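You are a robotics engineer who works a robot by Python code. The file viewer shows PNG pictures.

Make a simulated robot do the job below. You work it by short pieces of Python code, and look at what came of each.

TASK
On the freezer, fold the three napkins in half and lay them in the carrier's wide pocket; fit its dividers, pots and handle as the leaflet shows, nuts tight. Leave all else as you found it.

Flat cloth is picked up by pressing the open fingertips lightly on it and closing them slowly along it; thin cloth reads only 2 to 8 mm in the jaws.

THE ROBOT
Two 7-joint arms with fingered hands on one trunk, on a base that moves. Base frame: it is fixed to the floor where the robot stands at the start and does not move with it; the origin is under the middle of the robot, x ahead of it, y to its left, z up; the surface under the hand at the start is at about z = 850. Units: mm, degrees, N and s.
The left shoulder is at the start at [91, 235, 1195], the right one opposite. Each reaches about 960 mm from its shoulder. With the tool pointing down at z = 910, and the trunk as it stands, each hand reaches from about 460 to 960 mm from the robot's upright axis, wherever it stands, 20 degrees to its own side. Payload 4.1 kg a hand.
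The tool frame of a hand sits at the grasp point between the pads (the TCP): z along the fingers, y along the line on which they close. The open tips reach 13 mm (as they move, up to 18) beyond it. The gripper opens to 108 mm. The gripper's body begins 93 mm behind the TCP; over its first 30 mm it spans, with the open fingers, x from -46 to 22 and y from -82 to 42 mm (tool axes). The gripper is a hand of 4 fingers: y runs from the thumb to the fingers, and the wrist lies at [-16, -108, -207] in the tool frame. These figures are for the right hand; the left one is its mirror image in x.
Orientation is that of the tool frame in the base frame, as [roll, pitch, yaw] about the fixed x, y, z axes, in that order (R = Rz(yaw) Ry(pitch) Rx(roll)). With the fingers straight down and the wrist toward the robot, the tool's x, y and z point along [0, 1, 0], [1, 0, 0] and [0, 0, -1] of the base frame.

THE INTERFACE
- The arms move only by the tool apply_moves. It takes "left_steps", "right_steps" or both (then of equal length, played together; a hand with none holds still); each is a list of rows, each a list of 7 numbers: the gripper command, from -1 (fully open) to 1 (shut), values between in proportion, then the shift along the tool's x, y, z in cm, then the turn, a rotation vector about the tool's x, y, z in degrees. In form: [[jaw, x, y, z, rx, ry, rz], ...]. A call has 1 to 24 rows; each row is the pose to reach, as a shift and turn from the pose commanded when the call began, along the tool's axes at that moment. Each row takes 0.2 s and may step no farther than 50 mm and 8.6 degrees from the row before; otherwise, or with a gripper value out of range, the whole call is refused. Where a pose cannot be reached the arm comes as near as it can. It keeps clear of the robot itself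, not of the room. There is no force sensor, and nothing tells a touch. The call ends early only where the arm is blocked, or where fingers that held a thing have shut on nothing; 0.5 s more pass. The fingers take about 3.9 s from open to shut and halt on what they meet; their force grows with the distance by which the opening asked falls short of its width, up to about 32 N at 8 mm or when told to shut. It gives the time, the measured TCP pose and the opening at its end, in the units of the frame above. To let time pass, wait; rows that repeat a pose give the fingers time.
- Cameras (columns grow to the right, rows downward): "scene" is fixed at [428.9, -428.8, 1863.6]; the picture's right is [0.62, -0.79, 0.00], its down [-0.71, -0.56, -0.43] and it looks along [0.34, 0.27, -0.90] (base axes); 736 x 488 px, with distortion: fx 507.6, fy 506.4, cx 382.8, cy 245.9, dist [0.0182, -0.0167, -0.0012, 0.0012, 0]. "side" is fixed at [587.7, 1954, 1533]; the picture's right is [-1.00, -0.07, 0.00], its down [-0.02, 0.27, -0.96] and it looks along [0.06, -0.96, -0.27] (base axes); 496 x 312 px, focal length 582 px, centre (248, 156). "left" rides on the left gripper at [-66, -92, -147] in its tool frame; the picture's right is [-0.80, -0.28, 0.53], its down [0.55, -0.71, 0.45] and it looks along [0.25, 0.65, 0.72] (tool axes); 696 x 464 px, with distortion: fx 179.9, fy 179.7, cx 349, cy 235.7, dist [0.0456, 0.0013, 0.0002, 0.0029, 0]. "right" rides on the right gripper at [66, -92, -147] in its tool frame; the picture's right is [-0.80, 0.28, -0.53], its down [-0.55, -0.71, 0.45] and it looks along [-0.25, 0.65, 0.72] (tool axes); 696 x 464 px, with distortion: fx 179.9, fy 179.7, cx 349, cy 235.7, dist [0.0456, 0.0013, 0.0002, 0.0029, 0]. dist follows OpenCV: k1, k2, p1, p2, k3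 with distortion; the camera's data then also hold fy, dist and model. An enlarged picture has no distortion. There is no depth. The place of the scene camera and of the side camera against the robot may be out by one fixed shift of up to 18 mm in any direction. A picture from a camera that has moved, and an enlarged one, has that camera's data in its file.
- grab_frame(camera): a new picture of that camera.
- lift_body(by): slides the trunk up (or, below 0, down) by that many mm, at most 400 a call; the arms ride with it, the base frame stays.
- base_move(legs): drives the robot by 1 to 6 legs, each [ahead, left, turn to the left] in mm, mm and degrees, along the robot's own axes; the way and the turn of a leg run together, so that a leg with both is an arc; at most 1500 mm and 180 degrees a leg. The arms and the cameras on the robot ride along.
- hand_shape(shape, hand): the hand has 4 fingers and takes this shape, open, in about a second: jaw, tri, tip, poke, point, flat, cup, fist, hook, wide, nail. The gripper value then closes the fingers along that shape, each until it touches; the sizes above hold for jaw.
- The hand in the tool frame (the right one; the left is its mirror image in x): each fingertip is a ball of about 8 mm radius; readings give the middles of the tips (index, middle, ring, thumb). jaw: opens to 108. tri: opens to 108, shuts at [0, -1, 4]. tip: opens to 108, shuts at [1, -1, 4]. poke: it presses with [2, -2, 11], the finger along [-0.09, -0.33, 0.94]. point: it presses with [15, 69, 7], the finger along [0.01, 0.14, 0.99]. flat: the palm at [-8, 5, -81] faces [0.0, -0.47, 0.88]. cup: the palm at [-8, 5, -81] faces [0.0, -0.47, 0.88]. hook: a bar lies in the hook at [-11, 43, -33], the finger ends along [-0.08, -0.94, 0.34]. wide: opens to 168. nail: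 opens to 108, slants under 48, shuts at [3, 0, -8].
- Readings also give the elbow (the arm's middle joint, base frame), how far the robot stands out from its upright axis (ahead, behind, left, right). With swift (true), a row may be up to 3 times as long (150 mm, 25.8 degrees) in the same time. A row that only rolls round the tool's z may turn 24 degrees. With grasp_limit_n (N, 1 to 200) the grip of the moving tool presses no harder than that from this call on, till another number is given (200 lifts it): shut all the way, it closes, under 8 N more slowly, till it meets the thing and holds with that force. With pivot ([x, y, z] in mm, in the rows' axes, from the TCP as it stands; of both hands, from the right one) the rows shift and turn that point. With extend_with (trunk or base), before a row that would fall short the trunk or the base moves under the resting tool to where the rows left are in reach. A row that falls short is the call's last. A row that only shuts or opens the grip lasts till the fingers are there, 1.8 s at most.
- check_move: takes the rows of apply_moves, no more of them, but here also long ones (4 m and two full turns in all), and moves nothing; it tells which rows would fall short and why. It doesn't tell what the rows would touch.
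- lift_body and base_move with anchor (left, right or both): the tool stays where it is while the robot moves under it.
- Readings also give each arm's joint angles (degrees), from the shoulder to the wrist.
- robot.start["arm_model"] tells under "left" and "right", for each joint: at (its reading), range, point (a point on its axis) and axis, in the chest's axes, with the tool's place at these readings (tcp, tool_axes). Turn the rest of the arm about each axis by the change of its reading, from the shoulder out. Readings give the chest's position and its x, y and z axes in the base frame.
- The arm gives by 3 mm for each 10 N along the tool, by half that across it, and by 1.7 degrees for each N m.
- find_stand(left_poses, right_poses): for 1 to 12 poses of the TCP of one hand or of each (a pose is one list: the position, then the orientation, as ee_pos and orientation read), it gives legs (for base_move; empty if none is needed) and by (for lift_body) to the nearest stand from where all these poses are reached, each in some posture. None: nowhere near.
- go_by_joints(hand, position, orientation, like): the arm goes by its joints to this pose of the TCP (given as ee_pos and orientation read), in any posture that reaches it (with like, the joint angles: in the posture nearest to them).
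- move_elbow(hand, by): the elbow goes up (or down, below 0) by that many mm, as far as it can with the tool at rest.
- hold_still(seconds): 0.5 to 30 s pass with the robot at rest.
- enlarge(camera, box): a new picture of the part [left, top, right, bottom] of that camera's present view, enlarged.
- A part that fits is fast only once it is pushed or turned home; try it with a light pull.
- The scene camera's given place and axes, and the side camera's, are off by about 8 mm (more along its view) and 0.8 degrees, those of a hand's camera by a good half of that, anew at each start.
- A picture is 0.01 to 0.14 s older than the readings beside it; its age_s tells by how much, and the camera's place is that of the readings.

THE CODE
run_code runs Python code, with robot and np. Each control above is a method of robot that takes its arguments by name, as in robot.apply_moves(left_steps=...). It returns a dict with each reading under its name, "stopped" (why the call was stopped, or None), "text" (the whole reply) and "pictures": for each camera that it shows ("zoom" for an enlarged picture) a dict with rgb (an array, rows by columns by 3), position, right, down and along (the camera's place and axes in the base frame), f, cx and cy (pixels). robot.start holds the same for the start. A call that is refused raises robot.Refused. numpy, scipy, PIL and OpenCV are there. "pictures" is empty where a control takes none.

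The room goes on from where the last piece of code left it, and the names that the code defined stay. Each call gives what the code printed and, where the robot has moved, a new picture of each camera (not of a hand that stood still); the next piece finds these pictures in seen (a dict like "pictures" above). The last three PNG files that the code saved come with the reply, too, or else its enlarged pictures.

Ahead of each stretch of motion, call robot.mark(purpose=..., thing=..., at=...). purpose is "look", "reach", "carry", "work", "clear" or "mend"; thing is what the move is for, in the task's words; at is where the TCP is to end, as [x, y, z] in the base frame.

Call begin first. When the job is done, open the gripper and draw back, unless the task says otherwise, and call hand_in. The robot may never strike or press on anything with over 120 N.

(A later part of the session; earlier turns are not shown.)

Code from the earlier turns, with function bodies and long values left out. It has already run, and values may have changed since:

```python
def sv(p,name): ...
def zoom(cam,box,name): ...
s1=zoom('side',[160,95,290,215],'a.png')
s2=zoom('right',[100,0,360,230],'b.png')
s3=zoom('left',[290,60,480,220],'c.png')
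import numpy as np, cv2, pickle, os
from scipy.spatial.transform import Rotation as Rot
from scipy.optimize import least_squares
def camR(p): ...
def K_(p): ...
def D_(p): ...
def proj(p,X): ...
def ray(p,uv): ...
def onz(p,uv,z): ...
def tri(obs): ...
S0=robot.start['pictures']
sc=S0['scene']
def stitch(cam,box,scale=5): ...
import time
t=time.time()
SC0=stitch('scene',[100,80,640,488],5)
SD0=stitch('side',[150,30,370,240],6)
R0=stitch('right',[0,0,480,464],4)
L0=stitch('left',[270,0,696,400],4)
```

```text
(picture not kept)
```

View /workdir/runs/start0/sd0.png

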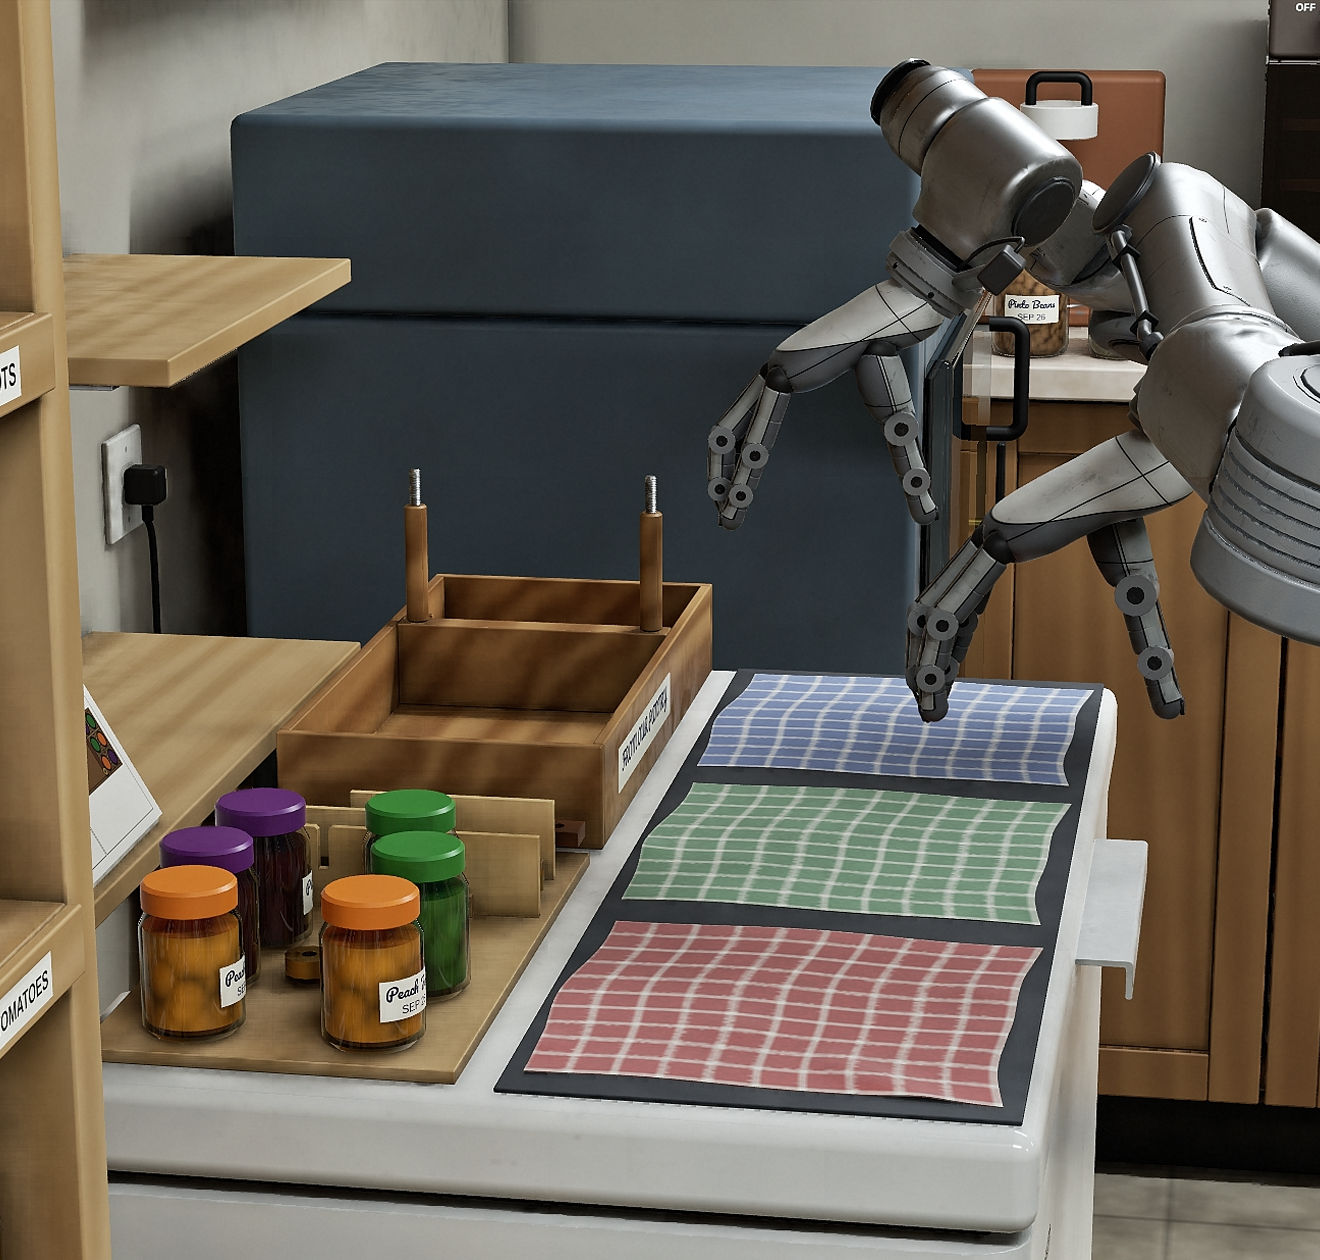

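View /workdir/runs/start0/r0.png

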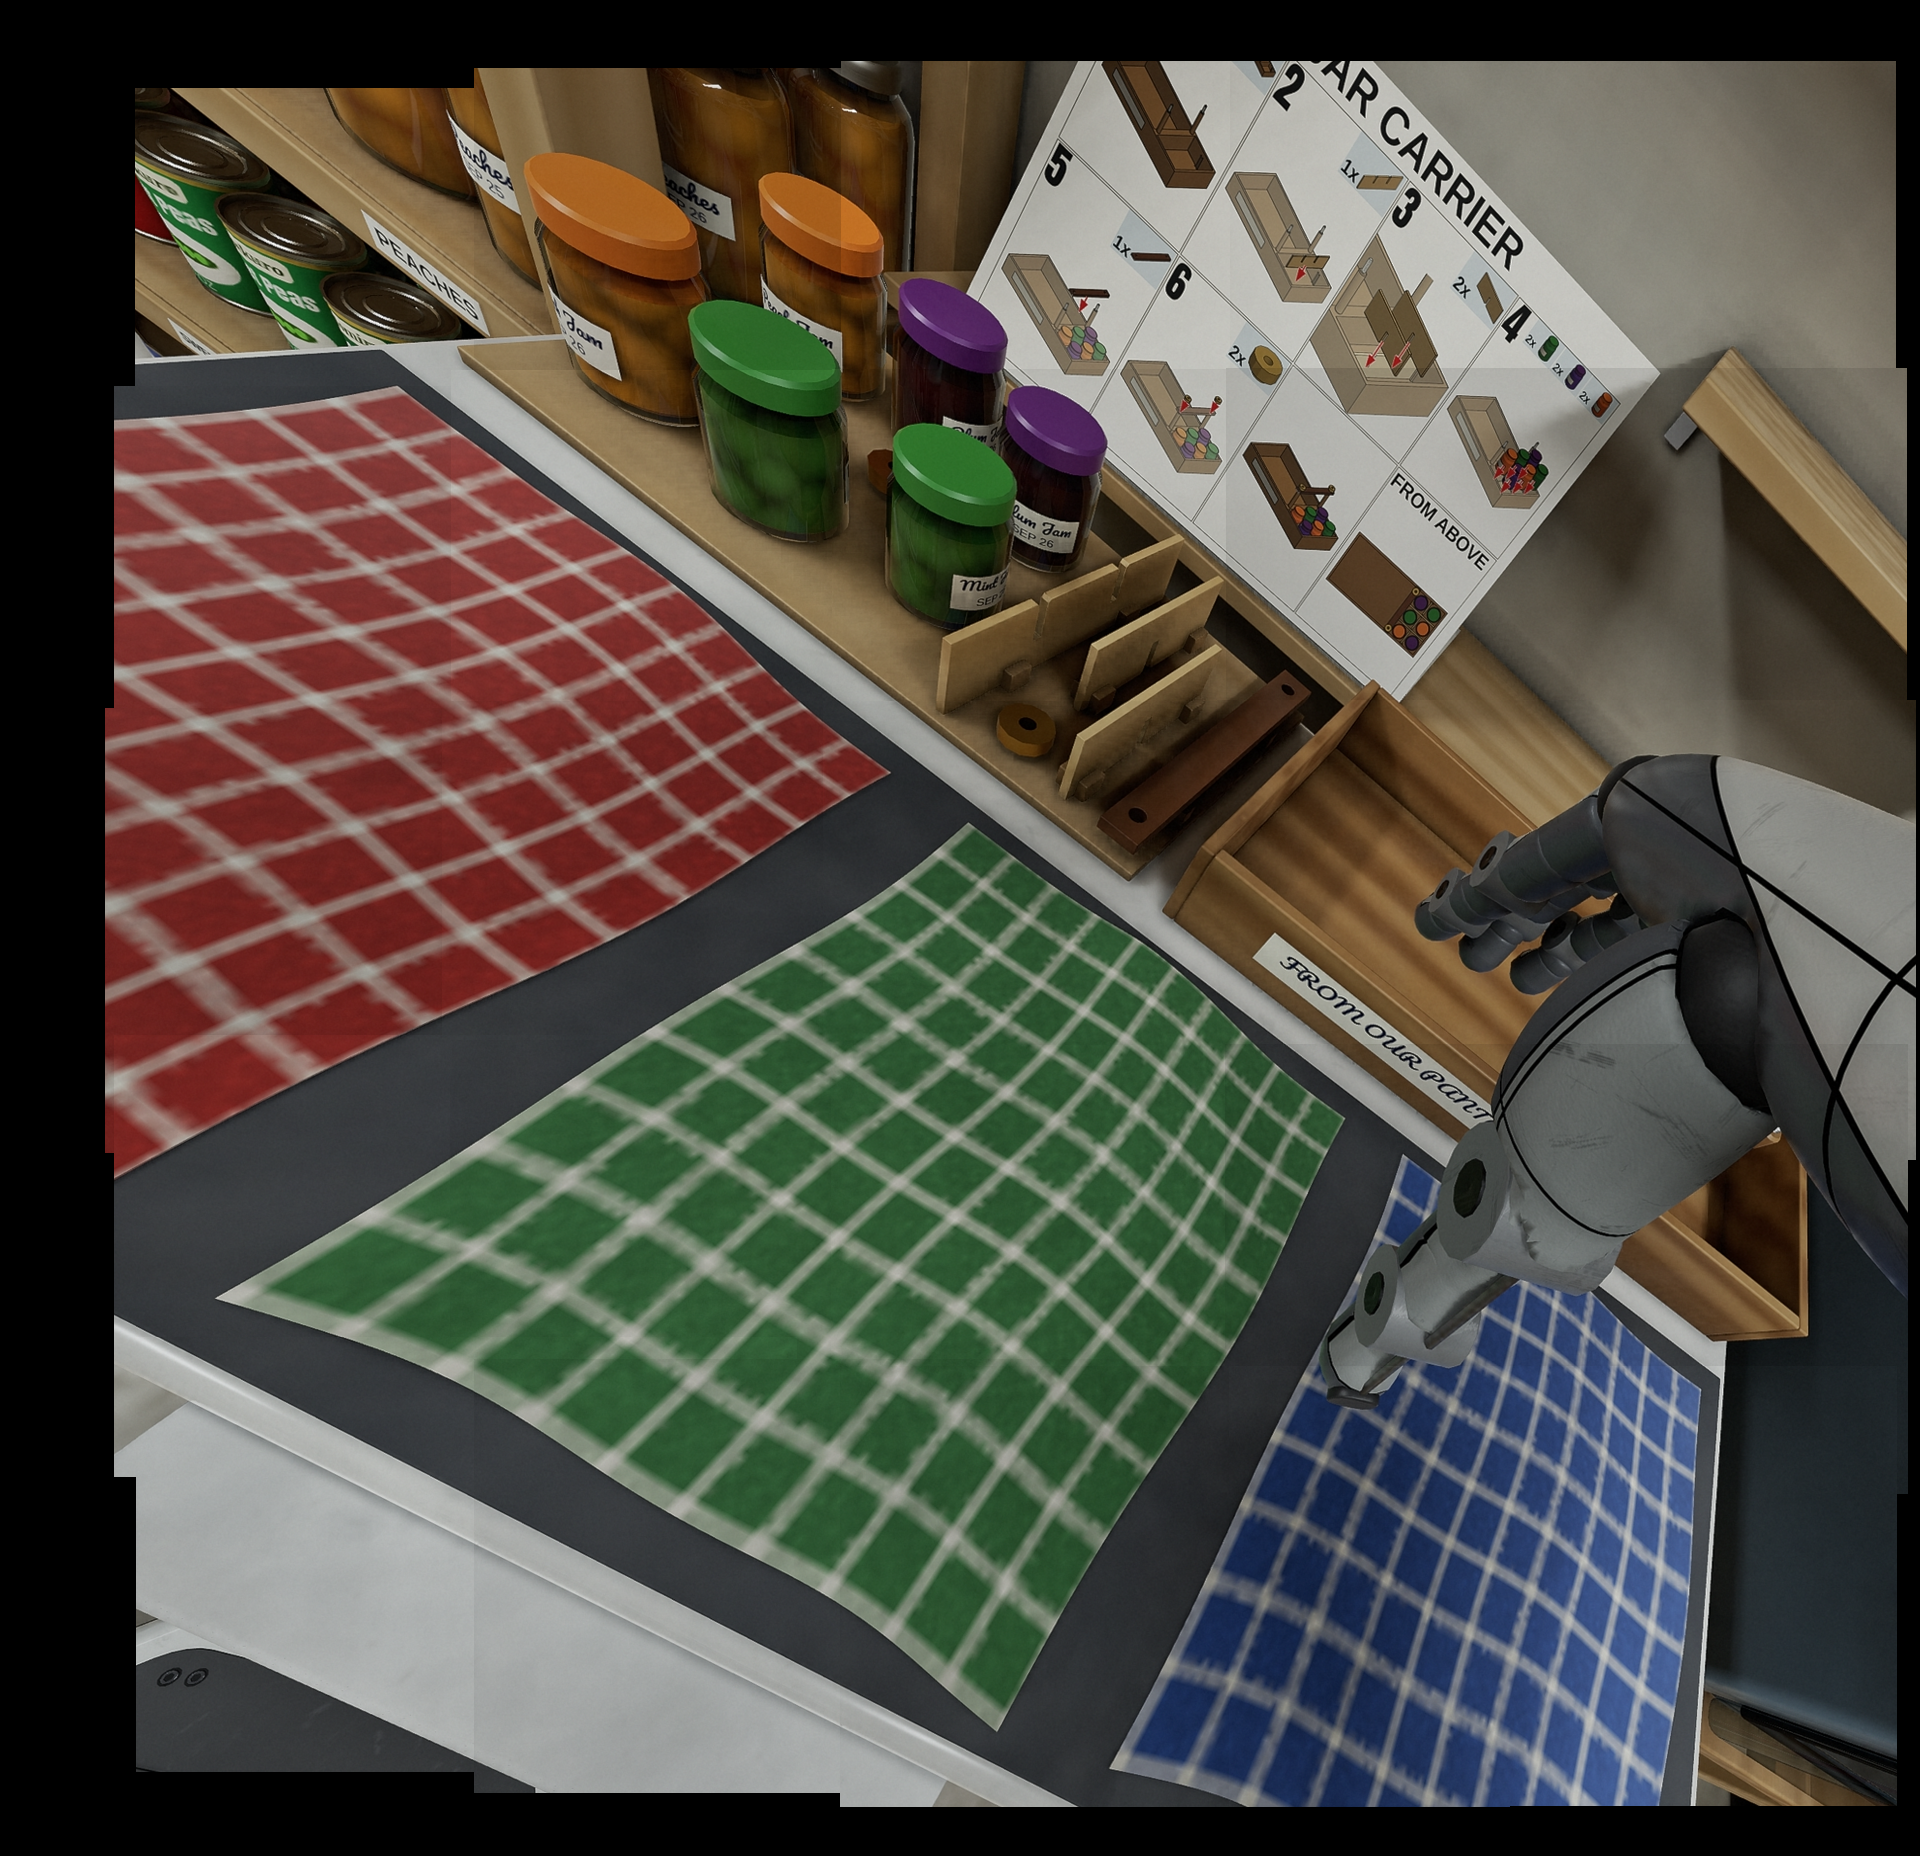

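View /workdir/runs/start0/l0.png

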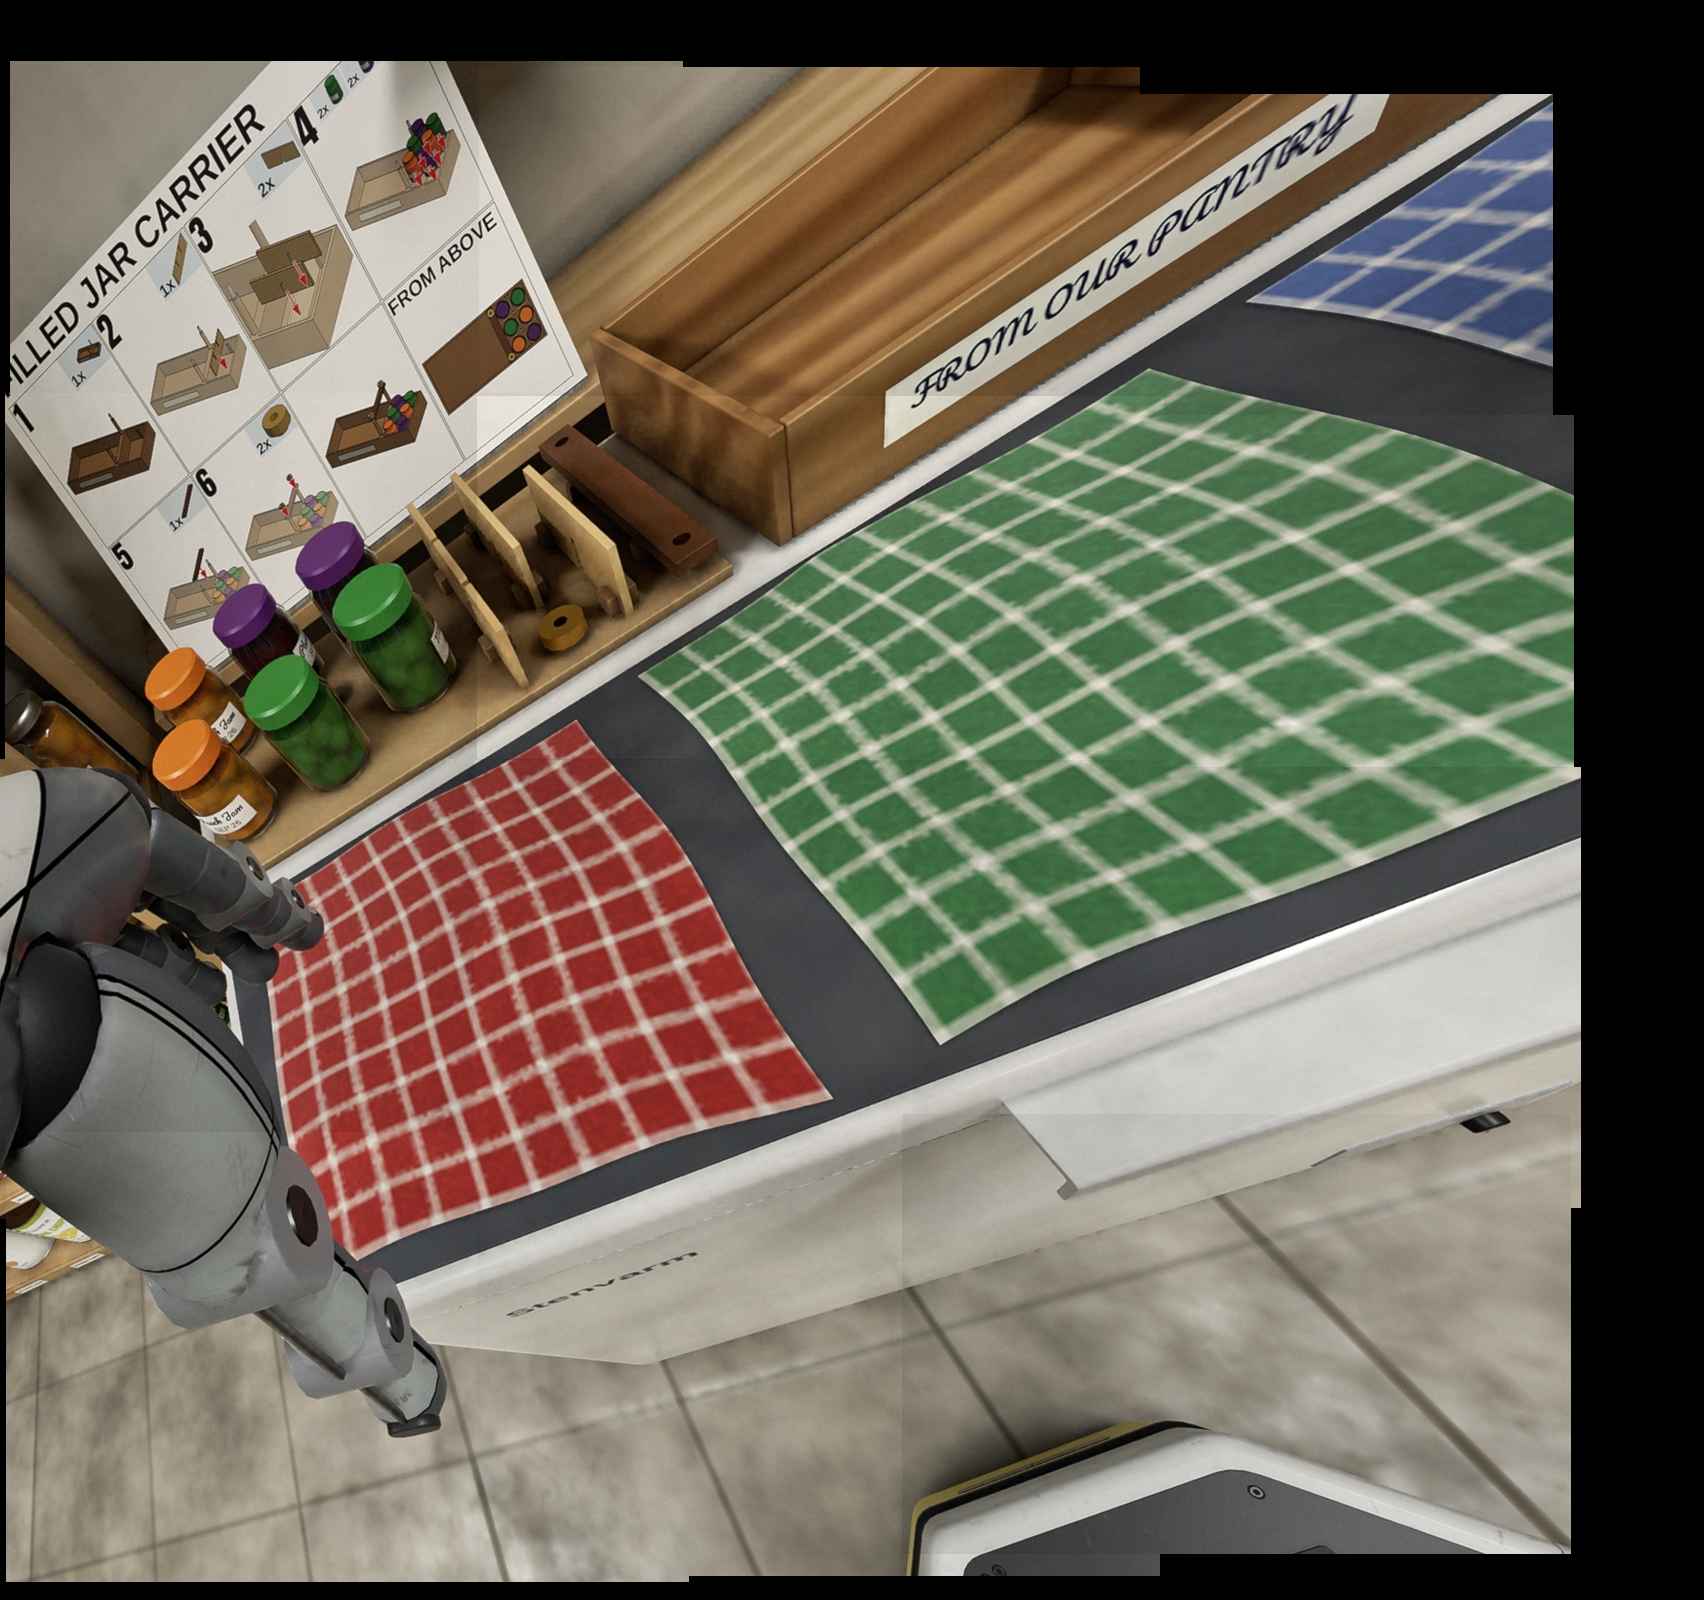

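```python
k=2700/2212
def poseR(o): return Rot.from_euler('xyz',o,degrees=True).as_matrix()
st=robot.start
VIEWS={}
def addview(name,p,cam,rd=None):
    v=dict(p); v['cam']=cam
    if cam in('left','right'):
        v['tp']=np.array(rd[cam+'_ee_pos'],float); v['tR']=poseR(rd[cam+'_orientation'])
    VIEWS[name]=v; return v
addview('sc0',SC0,'scene'); addview('sd0',SD0,'side'); addview('r0',R0,'right',st); addview('l0',L0,'left',st)
raw={
'rFL':dict(sc0=(543,406),r0=(398,387),sd0=(525,1071)),
'rFR':dict(sc0=(824,688),r0=(890,772),l0=(577,720),sd0=(617,921)),
'rNR':dict(sc0=(435,999),l0=(832,1098),sd0=(1043,948)),
'rNL':dict(sc0=(162,677),l0=(357,1259),sd0=(1002,1106)),
'gFL':dict(sc0=(882,733),r0=(968,823),l0=(639,676),sd0=(622,898)),
'gFR':dict(sc0=(1211,1063),r0=(1344,1118),l0=(1149,369),sd0=(692,783)),
'gNL':dict(sc0=(492,1051),r0=(216,1298),l0=(940,1044),sd0=(1039,925)),
'gNR':dict(sc0=(819,1432),r0=(998,1731),sd0=(1071,804)),
'bFL':dict(sc0=(1278,1115),r0=(1403,1155),l0=(1247,301),sd0=(697,765)),
'bFR':dict(sc0=(1668,1505),r0=(1701,1389),sd0=(752,674)),
'bNL':dict(sc0=(885,1494),r0=(1110,1768),sd0=(1065,786)),
'mFL':dict(sc0=(537,374),r0=(383,351),sd0=(495,1090)),
'mFR':dict(sc0=(1719,1510),r0=(1720,1379),sd0=(738,670)),
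'mNL':dict(sc0=(129,672),sd0=(1022,1123)),
'nut1':dict(sc0=(937,627),r0=(1027,724),l0=(560,622)),
'hN':dict(sc0=(1022,719),r0=(1137,815),l0=(682,539)),
'hF':dict(sc0=(1248,520),r0=(1288,689),l0=(562,441)),
'boltN':dict(sc0=(1585,1110),sd0=(651,477)),
'boltF':dict(sc0=(1836,835),sd0=(415,471)),
'lfBR':dict(sc0=(1453,495),l0=(587,377),sd0=(161,812)),
'lfTR':dict(sc0=(1735,19),r0=(1660,373)),
'labTL':dict(r0=(1275,933),l0=(886,391),sd0=(619,750)),
'labBL':dict(r0=(1253,957),l0=(884,447),sd0=(619,793)),
}
OBS={n:{v:(np.array(uv)*(k if v=='sc0' else 1.)) for v,uv in d.items()} for n,d in raw.items()}
CAL={c:np.zeros(6) for c in('scene','side','left','right')}
def fix(v,cam=None,cal=None):
    cam=cam or v['cam']; c=(cal or CAL)[cam]
    Rc=camR(v)            # rows = camera axes
    out=dict(v); out['position']=np.array(v['position'])+c[:3]@Rc
    Rn=Rot.from_rotvec(np.radians(c[3:])).as_matrix().T@Rc
    out['right'],out['down'],out['along']=Rn; return out
def BA(extra=None,verbose=True,sig=1.5):
    names=[n for n in OBS if len(OBS[n])>=2]; cams=list(CAL)
    X0=np.array([tri([(fix(VIEWS[v]),uv) for v,uv in OBS[n].items()])[0] for n in names])
    def unpack(x): return {c:x[6*i:6*i+6] for i,c in enumerate(cams)},x[24:].reshape(-1,3)
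    def res(x):
        cal,X=unpack(x); r=[]
        for vn,v in VIEWS.items():
            idx=[i for i,n in enumerate(names) if vn in OBS[n]]
            if not idx: continue
            r.append(((proj(fix(v,cal=cal),X[idx])-np.array([OBS[names[i]][vn] for i in idx]))/sig).ravel())
        for c in cams:
            s=(10,.6) if c in('scene','side') else (2.8,.35)
            r.append(cal[c][:3]/s[0]); r.append(cal[c][3:]/s[1])
        if extra: r.append(extra(cal,dict(zip(names,X))))
        return np.concatenate(r)
    s=least_squares(res,np.r_[np.concatenate([CAL[c] for c in cams]),X0.ravel()],loss='soft_l1',x_scale='jac')
    cal,X=unpack(s.x); CAL.update(cal); P=dict(zip(names,X))
    if verbose:
        for c in cams: print(c,np.round(cal[c],2).tolist())
        for n in names: print(n,P[n],{v:float(np.linalg.norm(proj(fix(VIEWS[v]),P[n])[0]-uv).round(1)) for v,uv in OBS[n].items()})
    return P
def flat(cal,P):
    z=np.array([P[n][2] for n in P if n[0] in 'rgb' and len(n)==3 and n[1] in 'FN'])
    return (z-z.mean())/0.7
P=BA(flat)
```

```text
scene [-0.02, 4.34, -0.45, 0.28, 0.81, -0.4]
side [3.13, 10.39, -3.17, -0.77, -0.17, 0.19]
left [0.08, -6.92, -1.06, -0.01, -0.02, 0.9]
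right [-3.16, 0.18, 0.08, -0.05, -0.07, -0.04]
rFL [737.7 242.1 849.4] {'sc0': 0.4, 'r0': 0.1, 'sd0': 0.3}
rFR [704.3  -4.6 849.4] {'sc0': 0.5, 'r0': 0.6, 'l0': 0.4, 'sd0': 0.5}
rNR [454.5  31.8 849.4] {'sc0': 1.1, 'l0': 1.1, 'sd0': 0.9}
rNL [489.2 275.6 849.3] {'sc0': 4.0, 'l0': 46.3, 'sd0': 0.9}
gFL [703.6 -46.2 849.4] {'sc0': 0.4, 'r0': 0.4, 'l0': 0.8, 'sd0': 0.4}
gFR [ 670.2 -293.2  849.3] {'sc0': 0.3, 'r0': 0.7, 'l0': 0.6, 'sd0': 1.1}
gNL [453.9  -9.8 849.3] {'sc0': 0.2, 'r0': 0.5, 'l0': 1.7, 'sd0': 1.0}
gNR [ 420.8 -257.1  849.5] {'sc0': 1.0, 'r0': 0.3, 'sd0': 1.5}
bFL [ 669.6 -334.8  849.3] {'sc0': 0.6, 'r0': 0.2, 'l0': 0.3, 'sd0': 0.8}
bFR [ 636.5 -581.5  849.4] {'sc0': 0.5, 'r0': 0.5, 'sd0': 1.1}
bNL [ 420.  -298.2  849.4] {'sc0': 0.6, 'r0': 0.5, 'sd0': 1.8}
mFL [751.6 263.2 846.8] {'sc0': 1.7, 'r0': 0.8, 'sd0': 0.4}
mFR [ 649.2 -601.2  847.5] {'sc0': 0.2, 'r0': 0.8, 'sd0': 1.4}
mNL [479.5 294.7 847.5] {'sc0': 0.1, 'sd0': 0.2}
nut1 [763.8 -35.1 868.3] {'sc0': 0.6, 'r0': 0.4, 'l0': 1.6}
hN [ 747.5 -108.5  876.1] {'sc0': 0.6, 'r0': 0.8, 'l0': 0.1}
hF [ 916.5 -128.6  876.5] {'sc0': 0.2, 'r0': 0.6, 'l0': 0.2}
boltN [ 706.4 -448.7 1026.4] {'sc0': 0.2, 'sd0': 0.4}
boltF [ 876.  -468.6 1025.1] {'sc0': 0.1, 'sd0': 0.3}
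lfBR [1015.  -201.3  850.5] {'sc0': 0.3, 'l0': 1.3, 'sd0': 1.0}
lfTR [1164.6 -216.3 1111. ] {'sc0': 0.2, 'r0': 0.3}
labTL [ 714.9 -201.9  898.6] {'r0': 0.2, 'l0': 0.9, 'sd0': 1.0}
labBL [ 714.9 -201.6  869.3] {'r0': 0.2, 'l0': 0.3, 'sd0': 0.5}
at 0 s; pictures: none, as the robot has not moved
```

```python
del OBS['rNL']['l0']
P=BA(flat,verbose=False); print({c:np.round(v,2).tolist() for c,v in CAL.items()})
def tips(rd,h): return np.array(rd[h+'_ee_pos'])+np.array(rd[h+'_fingertips'])@poseR(rd[h+'_orientation']).T
def crop(v,cen,half,size=400,marks=None,circ=None,grid=None,lines=None,gain=1.):
    s=size/(2*half); M=np.array([[s,0,(half-cen[0])*s],[0,s,(half-cen[1])*s]])
    im=cv2.warpAffine(v['rgb'],M,(size,size),flags=cv2.INTER_CUBIC)
    if gain!=1: im=(255*(im/255.)**(1/gain)).astype(np.uint8)
    T=lambda uv:tuple(int(round(a*16)) for a in (M@np.r_[uv,1]))
    if marks is not None:
        for uv in marks: cv2.circle(im,T(uv),32,(0,255,255),-1,cv2.LINE_AA,4)
    for uv,r in (circ or []): cv2.circle(im,T(uv),int(r*s*16),(255,255,0),1,cv2.LINE_AA,4)
    for L in (lines or []):
        for a,b in zip(L[:-1],L[1:]): cv2.line(im,T(a),T(b),(0,255,255),1,cv2.LINE_AA,4)
    if grid:
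        for g in range(int((cen[0]-half)//grid+1)*grid,int(cen[0]+half),grid):
            x=int(round((g-cen[0]+half)*s)); cv2.line(im,(x,0),(x,8),(255,255,0),1); cv2.putText(im,str(g),(x-14,20),0,.35,(255,255,0),1)
        for g in range(int((cen[1]-half)//grid+1)*grid,int(cen[1]+half),grid):
            y=int(round((g-cen[1]+half)*s)); cv2.line(im,(0,y),(8,y),(255,255,0),1); cv2.putText(im,str(g),(10,y+4),0,.35,(255,255,0),1)
    return im
def mont(ims,n=3):
    while len(ims)%n: ims=ims+[np.zeros_like(ims[0])]
    return np.vstack([np.hstack(ims[i:i+n]) for i in range(0,len(ims),n)])
def tipcrop(v,T,half,size=400):
    v=fix(v); uv=proj(v,T); d=(T-v['position'])@v['along']
    return crop(v,uv.mean(0),half,size,circ=[(u,8*v['f']/dd) for u,dd in zip(uv,d)],gain=1.4)
TL,TR=tips(st,'left'),tips(st,'right')
sv(mont([tipcrop(VIEWS['r0'],TR[:3],130),tipcrop(VIEWS['r0'],TR[3:],130),tipcrop(VIEWS['sd0'],TR,150),tipcrop(VIEWS['l0'],TL[:3],130),tipcrop(VIEWS['l0'],TL[3:],130),tipcrop(VIEWS['sd0'],TL,170),tipcrop(VIEWS['sc0'],TL,200),tipcrop(VIEWS['sc0'],TR[:3],150)],4),'a.png')
```

```text
{'scene': [2.51, 3.4, -1.7, 0.24, 0.63, -0.38], 'side': [6.32, 9.76, -3.45, -0.74, -0.23, 0.21], 'left': [1.03, -4.28, 0.42, 0.3, 0.07, 0.61], 'right': [-2.19, -0.38, -1.53, -0.07, -0.15, -0.06]}
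at 0 s; pictures: a.png
```

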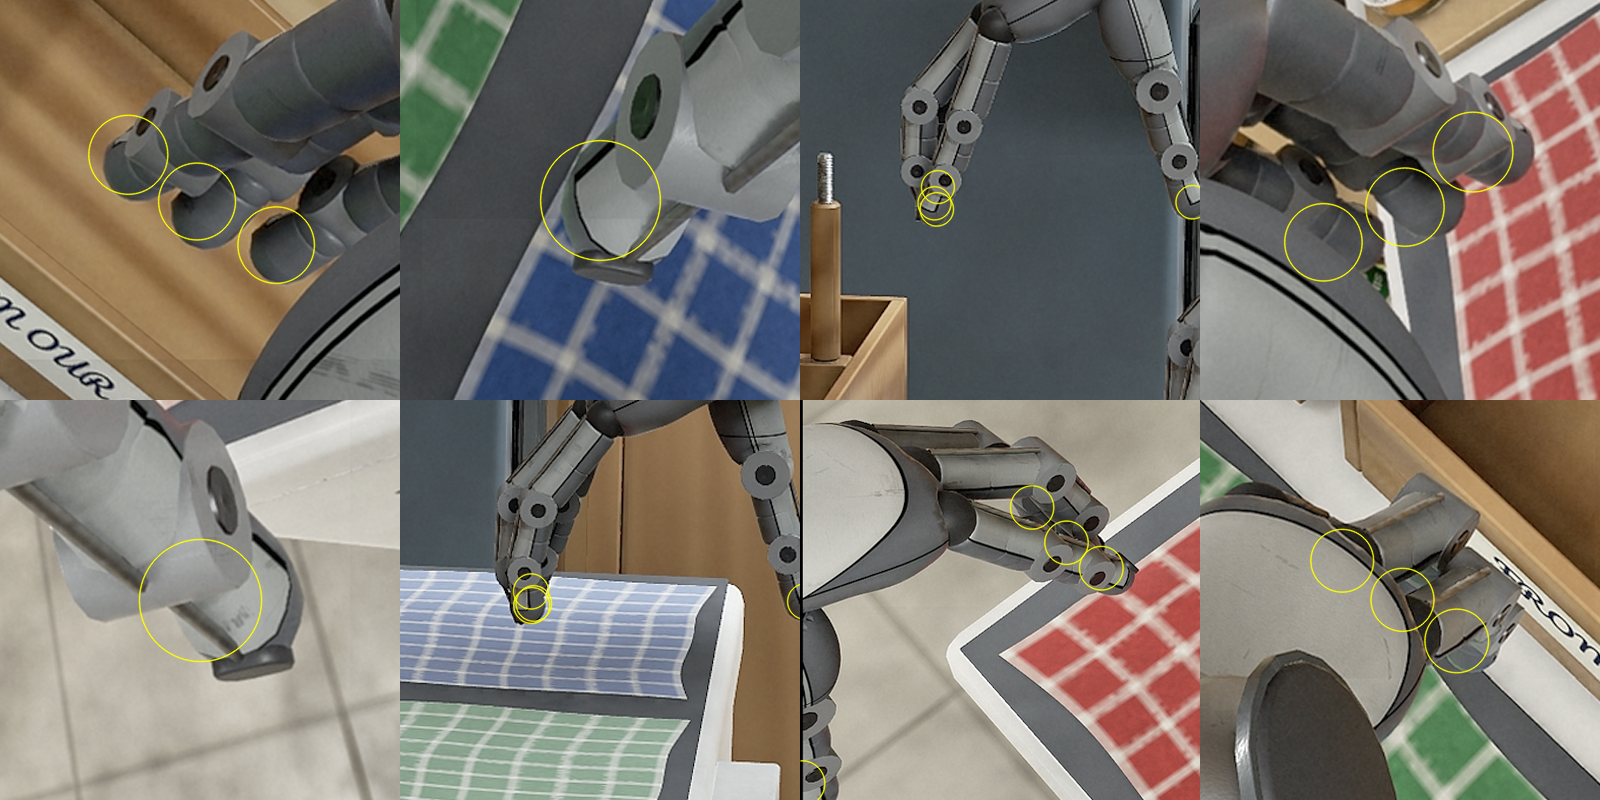

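```python
def F(n): return fix(VIEWS[n])
def T(**kw): return tri([(F(v),np.array(uv)*(k if v=='sc0' else 1)) for v,uv in kw.items()])
TH=np.radians(-7.7); U=np.array([np.cos(TH),np.sin(TH),0]); V=np.array([-np.sin(TH),np.cos(TH),0]); Z=np.array([0,0,1.])
def uvz(X): return np.array(X)@np.array([U,V,Z]).T
def W(u,v,z): return u*U+v*V+z*Z
for n,a in dict(screw=T(sc0=(400,1427),r0=(168,1677)),screw2=T(sc0=(148,1455),l0=(1256,1492)),
  carNLtop=T(sc0=(1048,768),r0=(1201,852),l0=(779,432),sd0=(602,746)),carFLtop=T(sc0=(1338,509),r0=(1374,681),l0=(591,336),sd0=(277,731)),
  carFRtop=T(sc0=(2048,1104),sd0=(437,575)),carNRtop=T(sc0=(1773,1440),sd0=(711,585)),carNLbot=T(r0=(1164,915),l0=(780,546),sd0=(602,848)),
  floorFL=T(sc0=(1328,580),r0=(1338,752)),shelfcorner=T(sc0=(1573,200),sd0=(167,362),r0=(1731,348)),lowshelf=T(sc0=(2165,1113),sd0=(360,643)),
  fhandle=T(sc0=(431,1152),l0=(1075,1184),sd0=(1133,964)),trayNR=T(sc0=(1023,778),r0=(1128,875),l0=(731,567)),trayNL=T(sc0=(573,352),r0=(459,346),sd0=(455,1070)),
  ).items(): print(n,a[0],uvz(a[0]),a[1])
zb=T(sc0=(400,1427),r0=(168,1677))[0][2]
print('base',onz(F('sc0'),np.array([(455,1387),(690,1590),(696,1670),(130,1415),(410,1380)])*k,zb-30))
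for n in P: print(n,uvz(P[n]))
AM=robot.start['arm_model']
def fk(h,q,full=False):
    m=AM[h]; R=np.eye(3); t=np.zeros(3); pts=[];axs=[]
    for i in range(7):
        a=np.array(m['axis'][i]); a=a/np.linalg.norm(a); p=np.array(m['point'][i])
        pts.append(R@p+t); axs.append(R@a)
        Ri=Rot.from_rotvec(a*np.radians(q[i]-m['at'][i])).as_matrix()
        t=R@(p-Ri@p)+t; R=R@Ri
    p=R@np.array(m['tcp'])+t; Rt=R@np.array(m['tool_axes']).T
    return (p,Rt,np.array(pts),np.array(axs)) if full else (p,Rt)
def ik(h,p,Rt,q0=None,stand=(0,0,0,1179.4),w=0.02):
    Rb=Rot.from_euler('z',stand[2],degrees=True).as_matrix()
    pc=Rb.T@(np.array(p)-[stand[0],stand[1],stand[3]])-[4.6,0,0]; Rc=Rb.T@Rt
    rg=np.array(AM[h]['range']); q0=np.array(AM[h]['at'] if q0 is None else q0,float)
    q0=np.clip(q0,rg[:,0]+2.1,rg[:,1]-2.1)
    def r(q):
        a,b=fk(h,q); return np.r_[a-pc,np.degrees(Rot.from_matrix(b@Rc.T).as_rotvec())*3,w*(q-q0)]
    s=least_squares(r,q0,bounds=(rg[:,0]+2,rg[:,1]-2),max_nfev=60)
    return s.x,np.linalg.norm(s.fun[:6])
def ori(yaw,tilt=0,side=0):
    # yaw: heading of tool y in base; tilt>0: fingers point toward tool y; side: turn about tool y
    R0=np.array([[0,1,0],[1,0,0],[0,0,-1.]]).T
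    return Rot.from_euler('z',yaw,degrees=True).as_matrix()@R0@Rot.from_euler('x',-tilt,degrees=True).as_matrix()@Rot.from_euler('y',side,degrees=True).as_matrix()
print(ori(0,20))
```

```text
screw [229.1  91.8 246.4] [214.7 121.7 246.4] [np.float64(0.2), np.float64(0.2)]
screw2 [262.8   1.1 791.7] [260.3  36.3 791.7] [np.float64(49.7), np.float64(49.7)]
carNLtop [ 720.1 -149.1  917. ] [733.6 -51.3 917. ] [np.float64(1.7), np.float64(1.9), np.float64(1.7), np.float64(1.2)]
carFLtop [ 931.  -173.2  916.7] [945.9 -46.9 916.7] [np.float64(0.3), np.float64(0.7), np.float64(0.2), np.float64(0.7)]
carFRtop [ 878.2 -617.7  916.3] [ 953.1 -494.5  916.3] [np.float64(0.6), np.float64(0.6)]
carNRtop [ 670.3 -592.9  917.2] [ 743.7 -497.7  917.2] [np.float64(2.1), np.float64(2.1)]
carNLbot [ 721.3 -148.7  849.8] [734.7 -50.7 849.8] [np.float64(1.2), np.float64(1.1), np.float64(0.4)]
floorFL [ 923.  -180.3  855.2] [938.8 -55.  855.2] [np.float64(1.8), np.float64(1.8)]
shelfcorner [ 999.5 -224.  1152.3] [1020.5  -88.1 1152.3] [np.float64(5.5), np.float64(6.8), np.float64(9.4)]
lowshelf [ 945.8 -679.7  845.6] [1028.3 -546.8  845.6] [np.float64(0.8), np.float64(0.8)]
fhandle [398.5 -12.8 827.1] [396.6  40.7 827.1] [np.float64(0.5), np.float64(1.0), np.float64(1.4)]
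trayNR [ 727.9 -122.2  853.7] [737.7 -23.6 853.7] [np.float64(0.7), np.float64(1.0), np.float64(0.5)]
trayNL [772.3 253.2 855. ] [731.4 354.4 855. ] [np.float64(0.1), np.float64(0.1), np.float64(0.1)]
base [[ 270.6   90.1  216.4]
 [ 277.9 -145.8  216.4]
 [ 242.6 -185.5  216.4]
 [ 107.1  265.4  216.4]
 [ 253.2  120.3  216.4]]
rFL [697.4 339.  851.2]
rFR [697.4  89.7 851.3]
rNR [445.3  92.4 851.4]
rNL [445.8 340.8 851.4]
gFL [702.3  48.5 851.3]
gFR [ 702.7 -200.4  851.3]
gNL [450.3  51.2 851.2]
gNR [ 450.7 -198.4  851.4]
bFL [ 707.7 -241.8  851.3]
bFR [ 708.  -490.5  851.3]
bNL [ 455.4 -239.3  851.3]
mFL [708.3 361.7 848.6]
mFR [ 723.2 -508.3  849.4]
mNL [434.4 356.9 849.4]
nut1 [760.5  67.7 870. ]
hN [754.3  -7.3 877.8]
hF [924.1  -4.6 878.6]
boltN [ 759.6 -350.  1028.4]
boltF [ 929.9 -346.8 1027.1]
lfBR [1031.4  -63.4  852.8]
lfTR [1182.2  -58.2 1112.1]
labTL [ 734.5 -104.   900.3]
labBL [ 734.5 -103.8  871.1]
[[ 0.   0.9  0.3]
 [ 1.   0.   0. ]
 [ 0.   0.3 -0.9]]
at 0 s; pictures: none, as the robot has not moved
```

```python
HD=-6.7
TH=np.radians(HD); U=np.array([np.cos(TH),np.sin(TH),0]); V=np.array([-np.sin(TH),np.cos(TH),0])
for n in P: 
    if len(n)==3: print(n,uvz(P[n]))
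def margin(h,q):
    rg=np.array(AM[h]['range']); return min((q-rg[:,0]).min(),(rg[:,1]-q).min())
def test(stand,items):
    for lab,h,p,R in items:
        q,e=ik(h,p,R,stand=stand); pts=fk(h,q,True)[2]
        print(lab,h,'err %.1f'%e,'marg %.0f'%margin(h,q),q.round(0),'elbow',pts[3].round(0))
items=[]
for nm,vc in(('red',205),('green',-85),('blue',-375)):
    for h,s in(('left',1),('right',-1)):
        items.append((nm+' far',h,W(680,vc+100*s,862),ori(HD-1)))
        items.append((nm+' near',h,W(465,vc+100*s,875),ori(HD-1,40)))
for stand in[(0,0,0,1179.4),(-60,-80,-6.7,1179.4)]:
    print(stand); test(stand,items)
```

```text
rFL [703.2 326.7 851.2]
rFR [698.9  77.6 851.3]
rNR [446.8  84.6 851.4]
rNL [451.6 332.9 851.4]
gFL [703.1  36.2 851.3]
gFR [ 699.1 -212.7  851.3]
gNL [451.1  43.4 851.2]
gNR [ 447.2 -206.2  851.4]
bFL [ 703.4 -254.1  851.3]
bFR [ 699.3 -502.8  851.3]
bNL [ 451.2 -247.2  851.3]
mFL [714.5 349.3 848.6]
mFR [ 714.2 -520.9  849.4]
mNL [440.6 349.3 849.4]
(0, 0, 0, 1179.4)
red far left err 0.0 marg 31 [  60.   55.  -59.   85. -123.   57. -141.] elbow [367. 486. -64.]
red near left err 0.1 marg 2 [ -15.   32.    2.  136. -162.   41. -163.] elbow [  -2.  441. -320.]
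red far right err 0.0 marg 13 [  64.   21.  -51.   81. -151.   88. -114.] elbow [ 438. -282. -132.]
red near right err 0.1 marg 2 [ 107.   -6. -116.  112. -136.  113.  -22.] elbow [416. -36.  59.]
green far left err 0.0 marg 27 [  73.   24.  -66.   79. -137.   73. -117.] elbow [457. 279. -75.]
green near left err 0.1 marg 2 [ 107.   -3. -121.  124. -151.  113.  -22.] elbow [426.  56.  63.]
green far right err 0.0 marg 26 [  44.   56.  -39.  100. -138.   76. -128.] elbow [ 316. -512. -122.]
green near right err 31.0 marg 2 [ -26.   17.    7.  142. -162.   39. -170.] elbow [ -85. -346. -338.]
blue far left err 11.5 marg 2 [  91.  -21.  -68.   20. -132.   59. -121.] elbow [370. -20. -37.]
blue near left err 9.9 marg 2 [  95.  -21.  -93.   82. -162.  105.  -63.] elbow [368. -23. -33.]
blue far right err 0.0 marg 5 [  21.   75.  -21.   80. -110.   51. -167.] elbow [ 178. -598.  -82.]
blue near right err 42.1 marg 2 [ 117.  145. -145.  125. -162.    9. -119.] elbow [-100. -566.    5.]
(-60, -80, -6.7, 1179.4)
red far left err 0.0 marg 13 [  52.   64.  -52.   73. -112.   50. -159.] elbow [314. 535. -63.]
red near left err 0.0 marg 2 [ -19.   52.    9.  127. -162.   30. -143.] elbow [ -14.  544. -221.]
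red far right err 0.0 marg 10 [  77.   -3.  -48.   41. -154.   72. -124.] elbow [ 433. -102.  -85.]
red near right err 0.0 marg 2 [  91.   -5.  -98.   95. -162.  111.  -58.] elbow [429. -63. -25.]
green far left err 0.0 marg 31 [  67.   40.  -63.   80. -133.   67. -124.] elbow [427. 390. -70.]
green near left err 0.1 marg 2 [ 102.   14. -133.  132. -162.  112.  -19.] elbow [463. 170.  71.]
green far right err 0.0 marg 21 [  58.   35.  -46.   81. -143.   76. -131.] elbow [ 413. -377. -129.]
green near right err 0.1 marg 2 [ 102.   14. -131.  131. -160.  113.  -20.] elbow [ 464. -171.   69.]
blue far left err 0.0 marg 22 [  81.   -1.  -62.   40. -140.   67. -121.] elbow [441. 109. -60.]
blue near left err 0.0 marg 2 [  92.   -5.  -99.   97. -162.  110.  -57.] elbow [431.  68. -19.]
blue far right err 0.0 marg 11 [  44.   58.  -34.   74. -123.   59. -161.] elbow [ 307. -524. -113.]
blue near right err 0.0 marg 2 [ -19.   48.   10.  128. -162.   32. -146.] elbow [ -16. -526. -242.]
at 0 s; pictures: none, as the robot has not moved
```

```python
def ikbest(h,p,Rt,stand,q0=None):
    Rb=Rot.from_euler('z',stand[2],degrees=True).as_matrix()
    pc=Rb.T@(np.array(p)-[stand[0],stand[1],stand[3]])-[4.6,0,0]; Rc=Rb.T@Rt
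    rg=np.array(AM[h]['range']); mid=rg.mean(1); hw=(rg[:,1]-rg[:,0])/2
    q0=np.array([60,55,-45,100,-125,80,-120.] if q0 is None else q0)
    def r(q):
        a,b=fk(h,q); m=hw-abs(q-mid)
        return np.r_[a-pc,np.degrees(Rot.from_matrix(b@Rc.T).as_rotvec())*3,0.003*(q-q0),0.04*np.maximum(0,35-m)]
    s=least_squares(r,q0,bounds=(rg[:,0]+1,rg[:,1]-1),max_nfev=40)
    return s.x,np.linalg.norm(s.fun[:6])
def mg(h,p,R,stand):
    q,e=ikbest(h,p,R,stand); return round(margin(h,q)) if e<1.5 else -round(e)
def ST(u,v,z=1179.4,hd=HD): p=W(u,v,0); return (p[0],p[1],hd,z)
t=time.time()
for su in(0,-70):
  for z in(1179,1300):
    for off in(0,145,290):
        s=ST(su,-off,z)
        print(su,z,off,[mg(h,W(u,100*sg,865),ori(HD,tl),s) for (u,tl) in((680,0),(465,0),(465,20)) for h,sg in(('left',1),('right',-1))])
print(time.time()-t)
```

```text
0 1179 0 [33, 33, 13, 13, 5, 5]
0 1179 145 [35, 34, 9, 29, -2, 14]
0 1179 290 [25, 28, 20, 28, 13, 17]
0 1300 0 [30, 27, 12, 12, 6, 6]
0 1300 145 [28, 34, 9, 22, -9, 14]
0 1300 290 [26, 20, 23, 22, 8, 10]
-70 1179 0 [35, 35, 24, 24, 6, 6]
-70 1179 145 [35, 35, 21, 34, 1, 18]
-70 1179 290 [14, 20, 31, 30, 19, 22]
-70 1300 0 [29, 29, 16, 16, 1, 1]
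-70 1300 145 [35, 35, 14, 26, -10, 15]
-70 1300 290 [11, -7, 27, 24, 9, 14]
7.985785245895386
at 0 s; pictures: none, as the robot has not moved
```

```python
from scipy.spatial.transform import Slerp
RD=dict(robot.start); CMD={}; GR={'left':108.,'right':108.}
def pose(h,rd=None):
    rd=rd or RD; return np.array(rd[h+'_ee_pos'],float),poseR(rd[h+'_orientation'])
def sync(*hs):
    for h in hs or('left','right'): CMD[h]=pose(h)
sync()
def g_of(w): return float(np.clip(1-w/54.,-1,1))
def torow(h,p,R,w,base=None):
    p0,R0=base or CMD[h]
    return [g_of(w)]+(R0.T@(p-p0)/10).tolist()+np.degrees(Rot.from_matrix(R0.T@R).as_rotvec()).tolist()
def plan(wps,v=42.,wr=7.5,blend=30.,ramp=True):
    """wps: list of dicts {hand:(p,R,width)}, optional 'v' (mm/row) and 'b' (blend at that point)"""
    hs=[h for h in('left','right') if any(h in w for w in wps)]
    K={h:[(CMD[h][0],CMD[h][1],GR[h])] for h in hs}
    for w in wps:
        for h in hs:
            a=K[h][-1]; b=w.get(h,a); K[h].append(tuple(a[i] if b[i] is None else b[i] for i in range(3)))
    N=len(wps); vs=[w.get('v',v) for w in wps]
    L=[max(max(np.linalg.norm(K[h][i+1][0]-K[h][i][0]) for h in hs),1e-3) for i in range(N)]
    SL={h:Slerp(np.arange(N+1),Rot.from_matrix(np.array([a[1] for a in K[h]]))) for h in hs}
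    ts=np.linspace(0,N,N*200+1); out={}
    for h in hs:
        PP=np.array([a[0] for a in K[h]]); lin=lambda t:np.array([np.interp(t,np.arange(N+1),PP[:,j]) for j in range(3)]).T
        p=lin(ts)
        for i in range(1,N):
            b=wps[i-1].get('b',blend)
            if b<=0: continue
            a1=min(.5,b/L[i-1]); a2=min(.5,b/L[i]); m=(ts>i-a1)&(ts<i+a2); s=((ts[m]-(i-a1))/(a1+a2))[:,None]
            p[m]=(1-s)**2*lin(np.array([i-a1]))+2*s*(1-s)*PP[i]+s**2*lin(np.array([i+a2]))
        out[h]=(p,SL[h](ts),np.interp(ts,np.arange(N+1),[a[2] for a in K[h]]))
    seg=np.minimum((ts[1:]-1e-9).astype(int),N-1); vv=np.array(vs)[seg]
    c=np.max([np.maximum(np.linalg.norm(np.diff(out[h][0],axis=0),axis=1)/vv,np.degrees((out[h][1][:-1].inv()*out[h][1][1:]).magnitude())/wr) for h in hs],axis=0)
    c=np.maximum(c,np.max([abs(np.diff(out[h][2])) for h in hs],axis=0)/np.array([w.get('gv',6.) for w in wps])[seg])+1e-6
    C=np.r_[0,np.cumsum(c)]; tot=C[-1]
    n=max(1,int(np.ceil(tot+(1. if ramp and tot>1.5 else 0))))
    st_=np.ones(n)
    if ramp and n>=3: st_[0]=st_[-1]=.5
    sC=np.cumsum(st_)/st_.sum()*tot; idx=np.clip(np.searchsorted(C,sC-1e-9),0,len(ts)-1); idx[-1]=len(ts)-1
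    return {h:[(out[h][0][i],out[h][1][int(i)].as_matrix(),out[h][2][i]) for i in idx] for h in hs}
def show(hs=('left','right'),tips_=False):
    for h in hs:
        p,R=pose(h); e=np.degrees(Rot.from_matrix(R@CMD[h][1].T).as_rotvec())
        print(h,'uvz',uvz(p),'err',uvz(p-CMD[h][0]),'rot',uvz(e),'w',RD[h+'_width'],'q',np.round(RD[h+'_joint angles']).astype(int).tolist(),RD[h+'_fingertips'] if tips_ else '')
def upd(r):
    RD.update({k_:v_ for k_,v_ in r.items() if k_!='pictures'}); return r
def play(S,quiet=False,**kw):
    hs=list(S); n=len(S[hs[0]]); nc=int(np.ceil(n/24)); cuts=np.linspace(0,n,nc+1).round().astype(int)
    for a,b in zip(cuts[:-1],cuts[1:]):
        args={h+'_steps':[torow(h,*s) for s in S[h][a:b]] for h in hs}
        r=upd(robot.apply_moves(**args,**kw))
        for h in hs: CMD[h]=S[h][b-1][:2]; GR[h]=S[h][b-1][2]
        if r['stopped']:
            print('STOPPED',r['stopped']); print(r['text']); show(hs); sync(*hs); raise RuntimeError('stopped')
    if not quiet: print('t',RD['t'],'rows',n); show(hs,True)
    return r
def go(wps,kw={},quiet=False,**pk): return play(plan(wps,**pk),quiet=quiet,**kw)
def check(wps):
    hs=[h for h in('left','right') if h in wps[0]]
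    r=robot.check_move(**{h+'_steps':[torow(h,*w[h]) for w in wps] for h in hs}); print(r['text'])
Rr=ori(HD+1)
check([dict(left=(W(681,305,900),Rr,34),right=(W(678,100,900),Rr,34)),dict(left=(W(681,305,862),Rr,34),right=(W(678,100,862),Rr,34)),
 dict(left=(W(575,308,965),ori(HD+1,10),0),right=(W(572,103,965),ori(HD+1,10),0)),dict(left=(W(465,311,875),ori(HD+1,20),0),right=(W(462,106,875),ori(HD+1,20),0)),dict(left=(W(425,311,900),ori(HD+1,20),0),right=(W(422,106,900),ori(HD+1,20),0)),
 dict(left=(W(681,14,900),Rr,34),right=(W(678,-190,900),Rr,34)),dict(left=(W(465,20,875),ori(HD+1,15),0),right=(W(462,-184,875),ori(HD+1,15),0))])
```

```text
right hand would fall short: row 7 (row 7: joint 4, 5 at its end (1 is at the shoulder); short by 33.0 mm and 2.0 degrees; the last pose is in reach with the trunk moved by 50.0 mm; with extend_with the robot looks for a place from which the rows are in reach)
left fingertips at the last pose, as now bent (base frame): [[522.0, -49.0, 888.0], [524.0, -30.0, 888.0], [525.0, -12.0, 892.0], [406.0, -21.0, 858.0]]
right fingertips at the last pose, as now bent (base frame): [[497.0, -233.0, 888.0], [496.0, -252.0, 888.0], [493.0, -270.0, 892.0], [378.0, -238.0, 858.0]]
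at 0 s; pictures: scene, side
```

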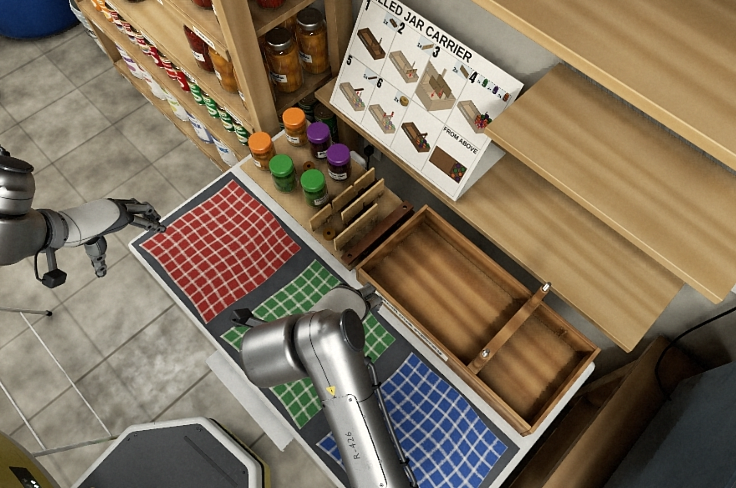

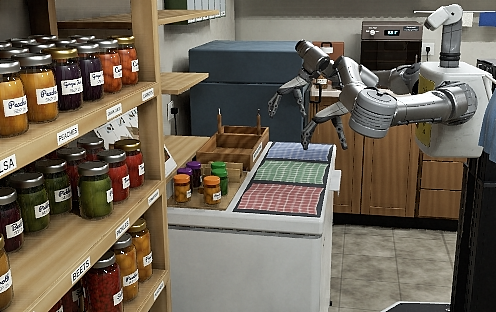

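```python
Rr=ori(HD-1)
robot.mark(purpose='reach',thing='red napkin',at=W(681,305,862).tolist())
r=go([dict(left=(W(670,305,945),Rr,40),right=(W(667,100,945),Rr,40),gv=7),dict(left=(W(681,305,880),Rr,34),right=(W(678,100,880),Rr,34),v=25)])
```

```text
t 4.0 rows 14
left uvz [679.4 305.1 881.2] err [-1.6  0.1  1.2] rot [-0.2  0.1  0.2] w 33.1 q [60, 57, -57, 88, -123, 59, -141] [[-8.0, 23.8, 4.3], [9.8, 24.8, 3.8], [26.6, 25.0, 0.8], [1.8, -24.4, 3.5]]
right uvz [677.2 100.6 881. ] err [-0.8  0.6  1. ] rot [ 0.   0.1 -0.1] w 35.3 q [68, 24, -55, 84, -146, 89, -110] [[7.3, 23.6, 3.9], [-10.0, 25.3, 4.3], [-26.8, 25.0, -0.2], [-1.8, -25.1, 3.3]]
at 4 s; pictures: scene, right, left, side
```

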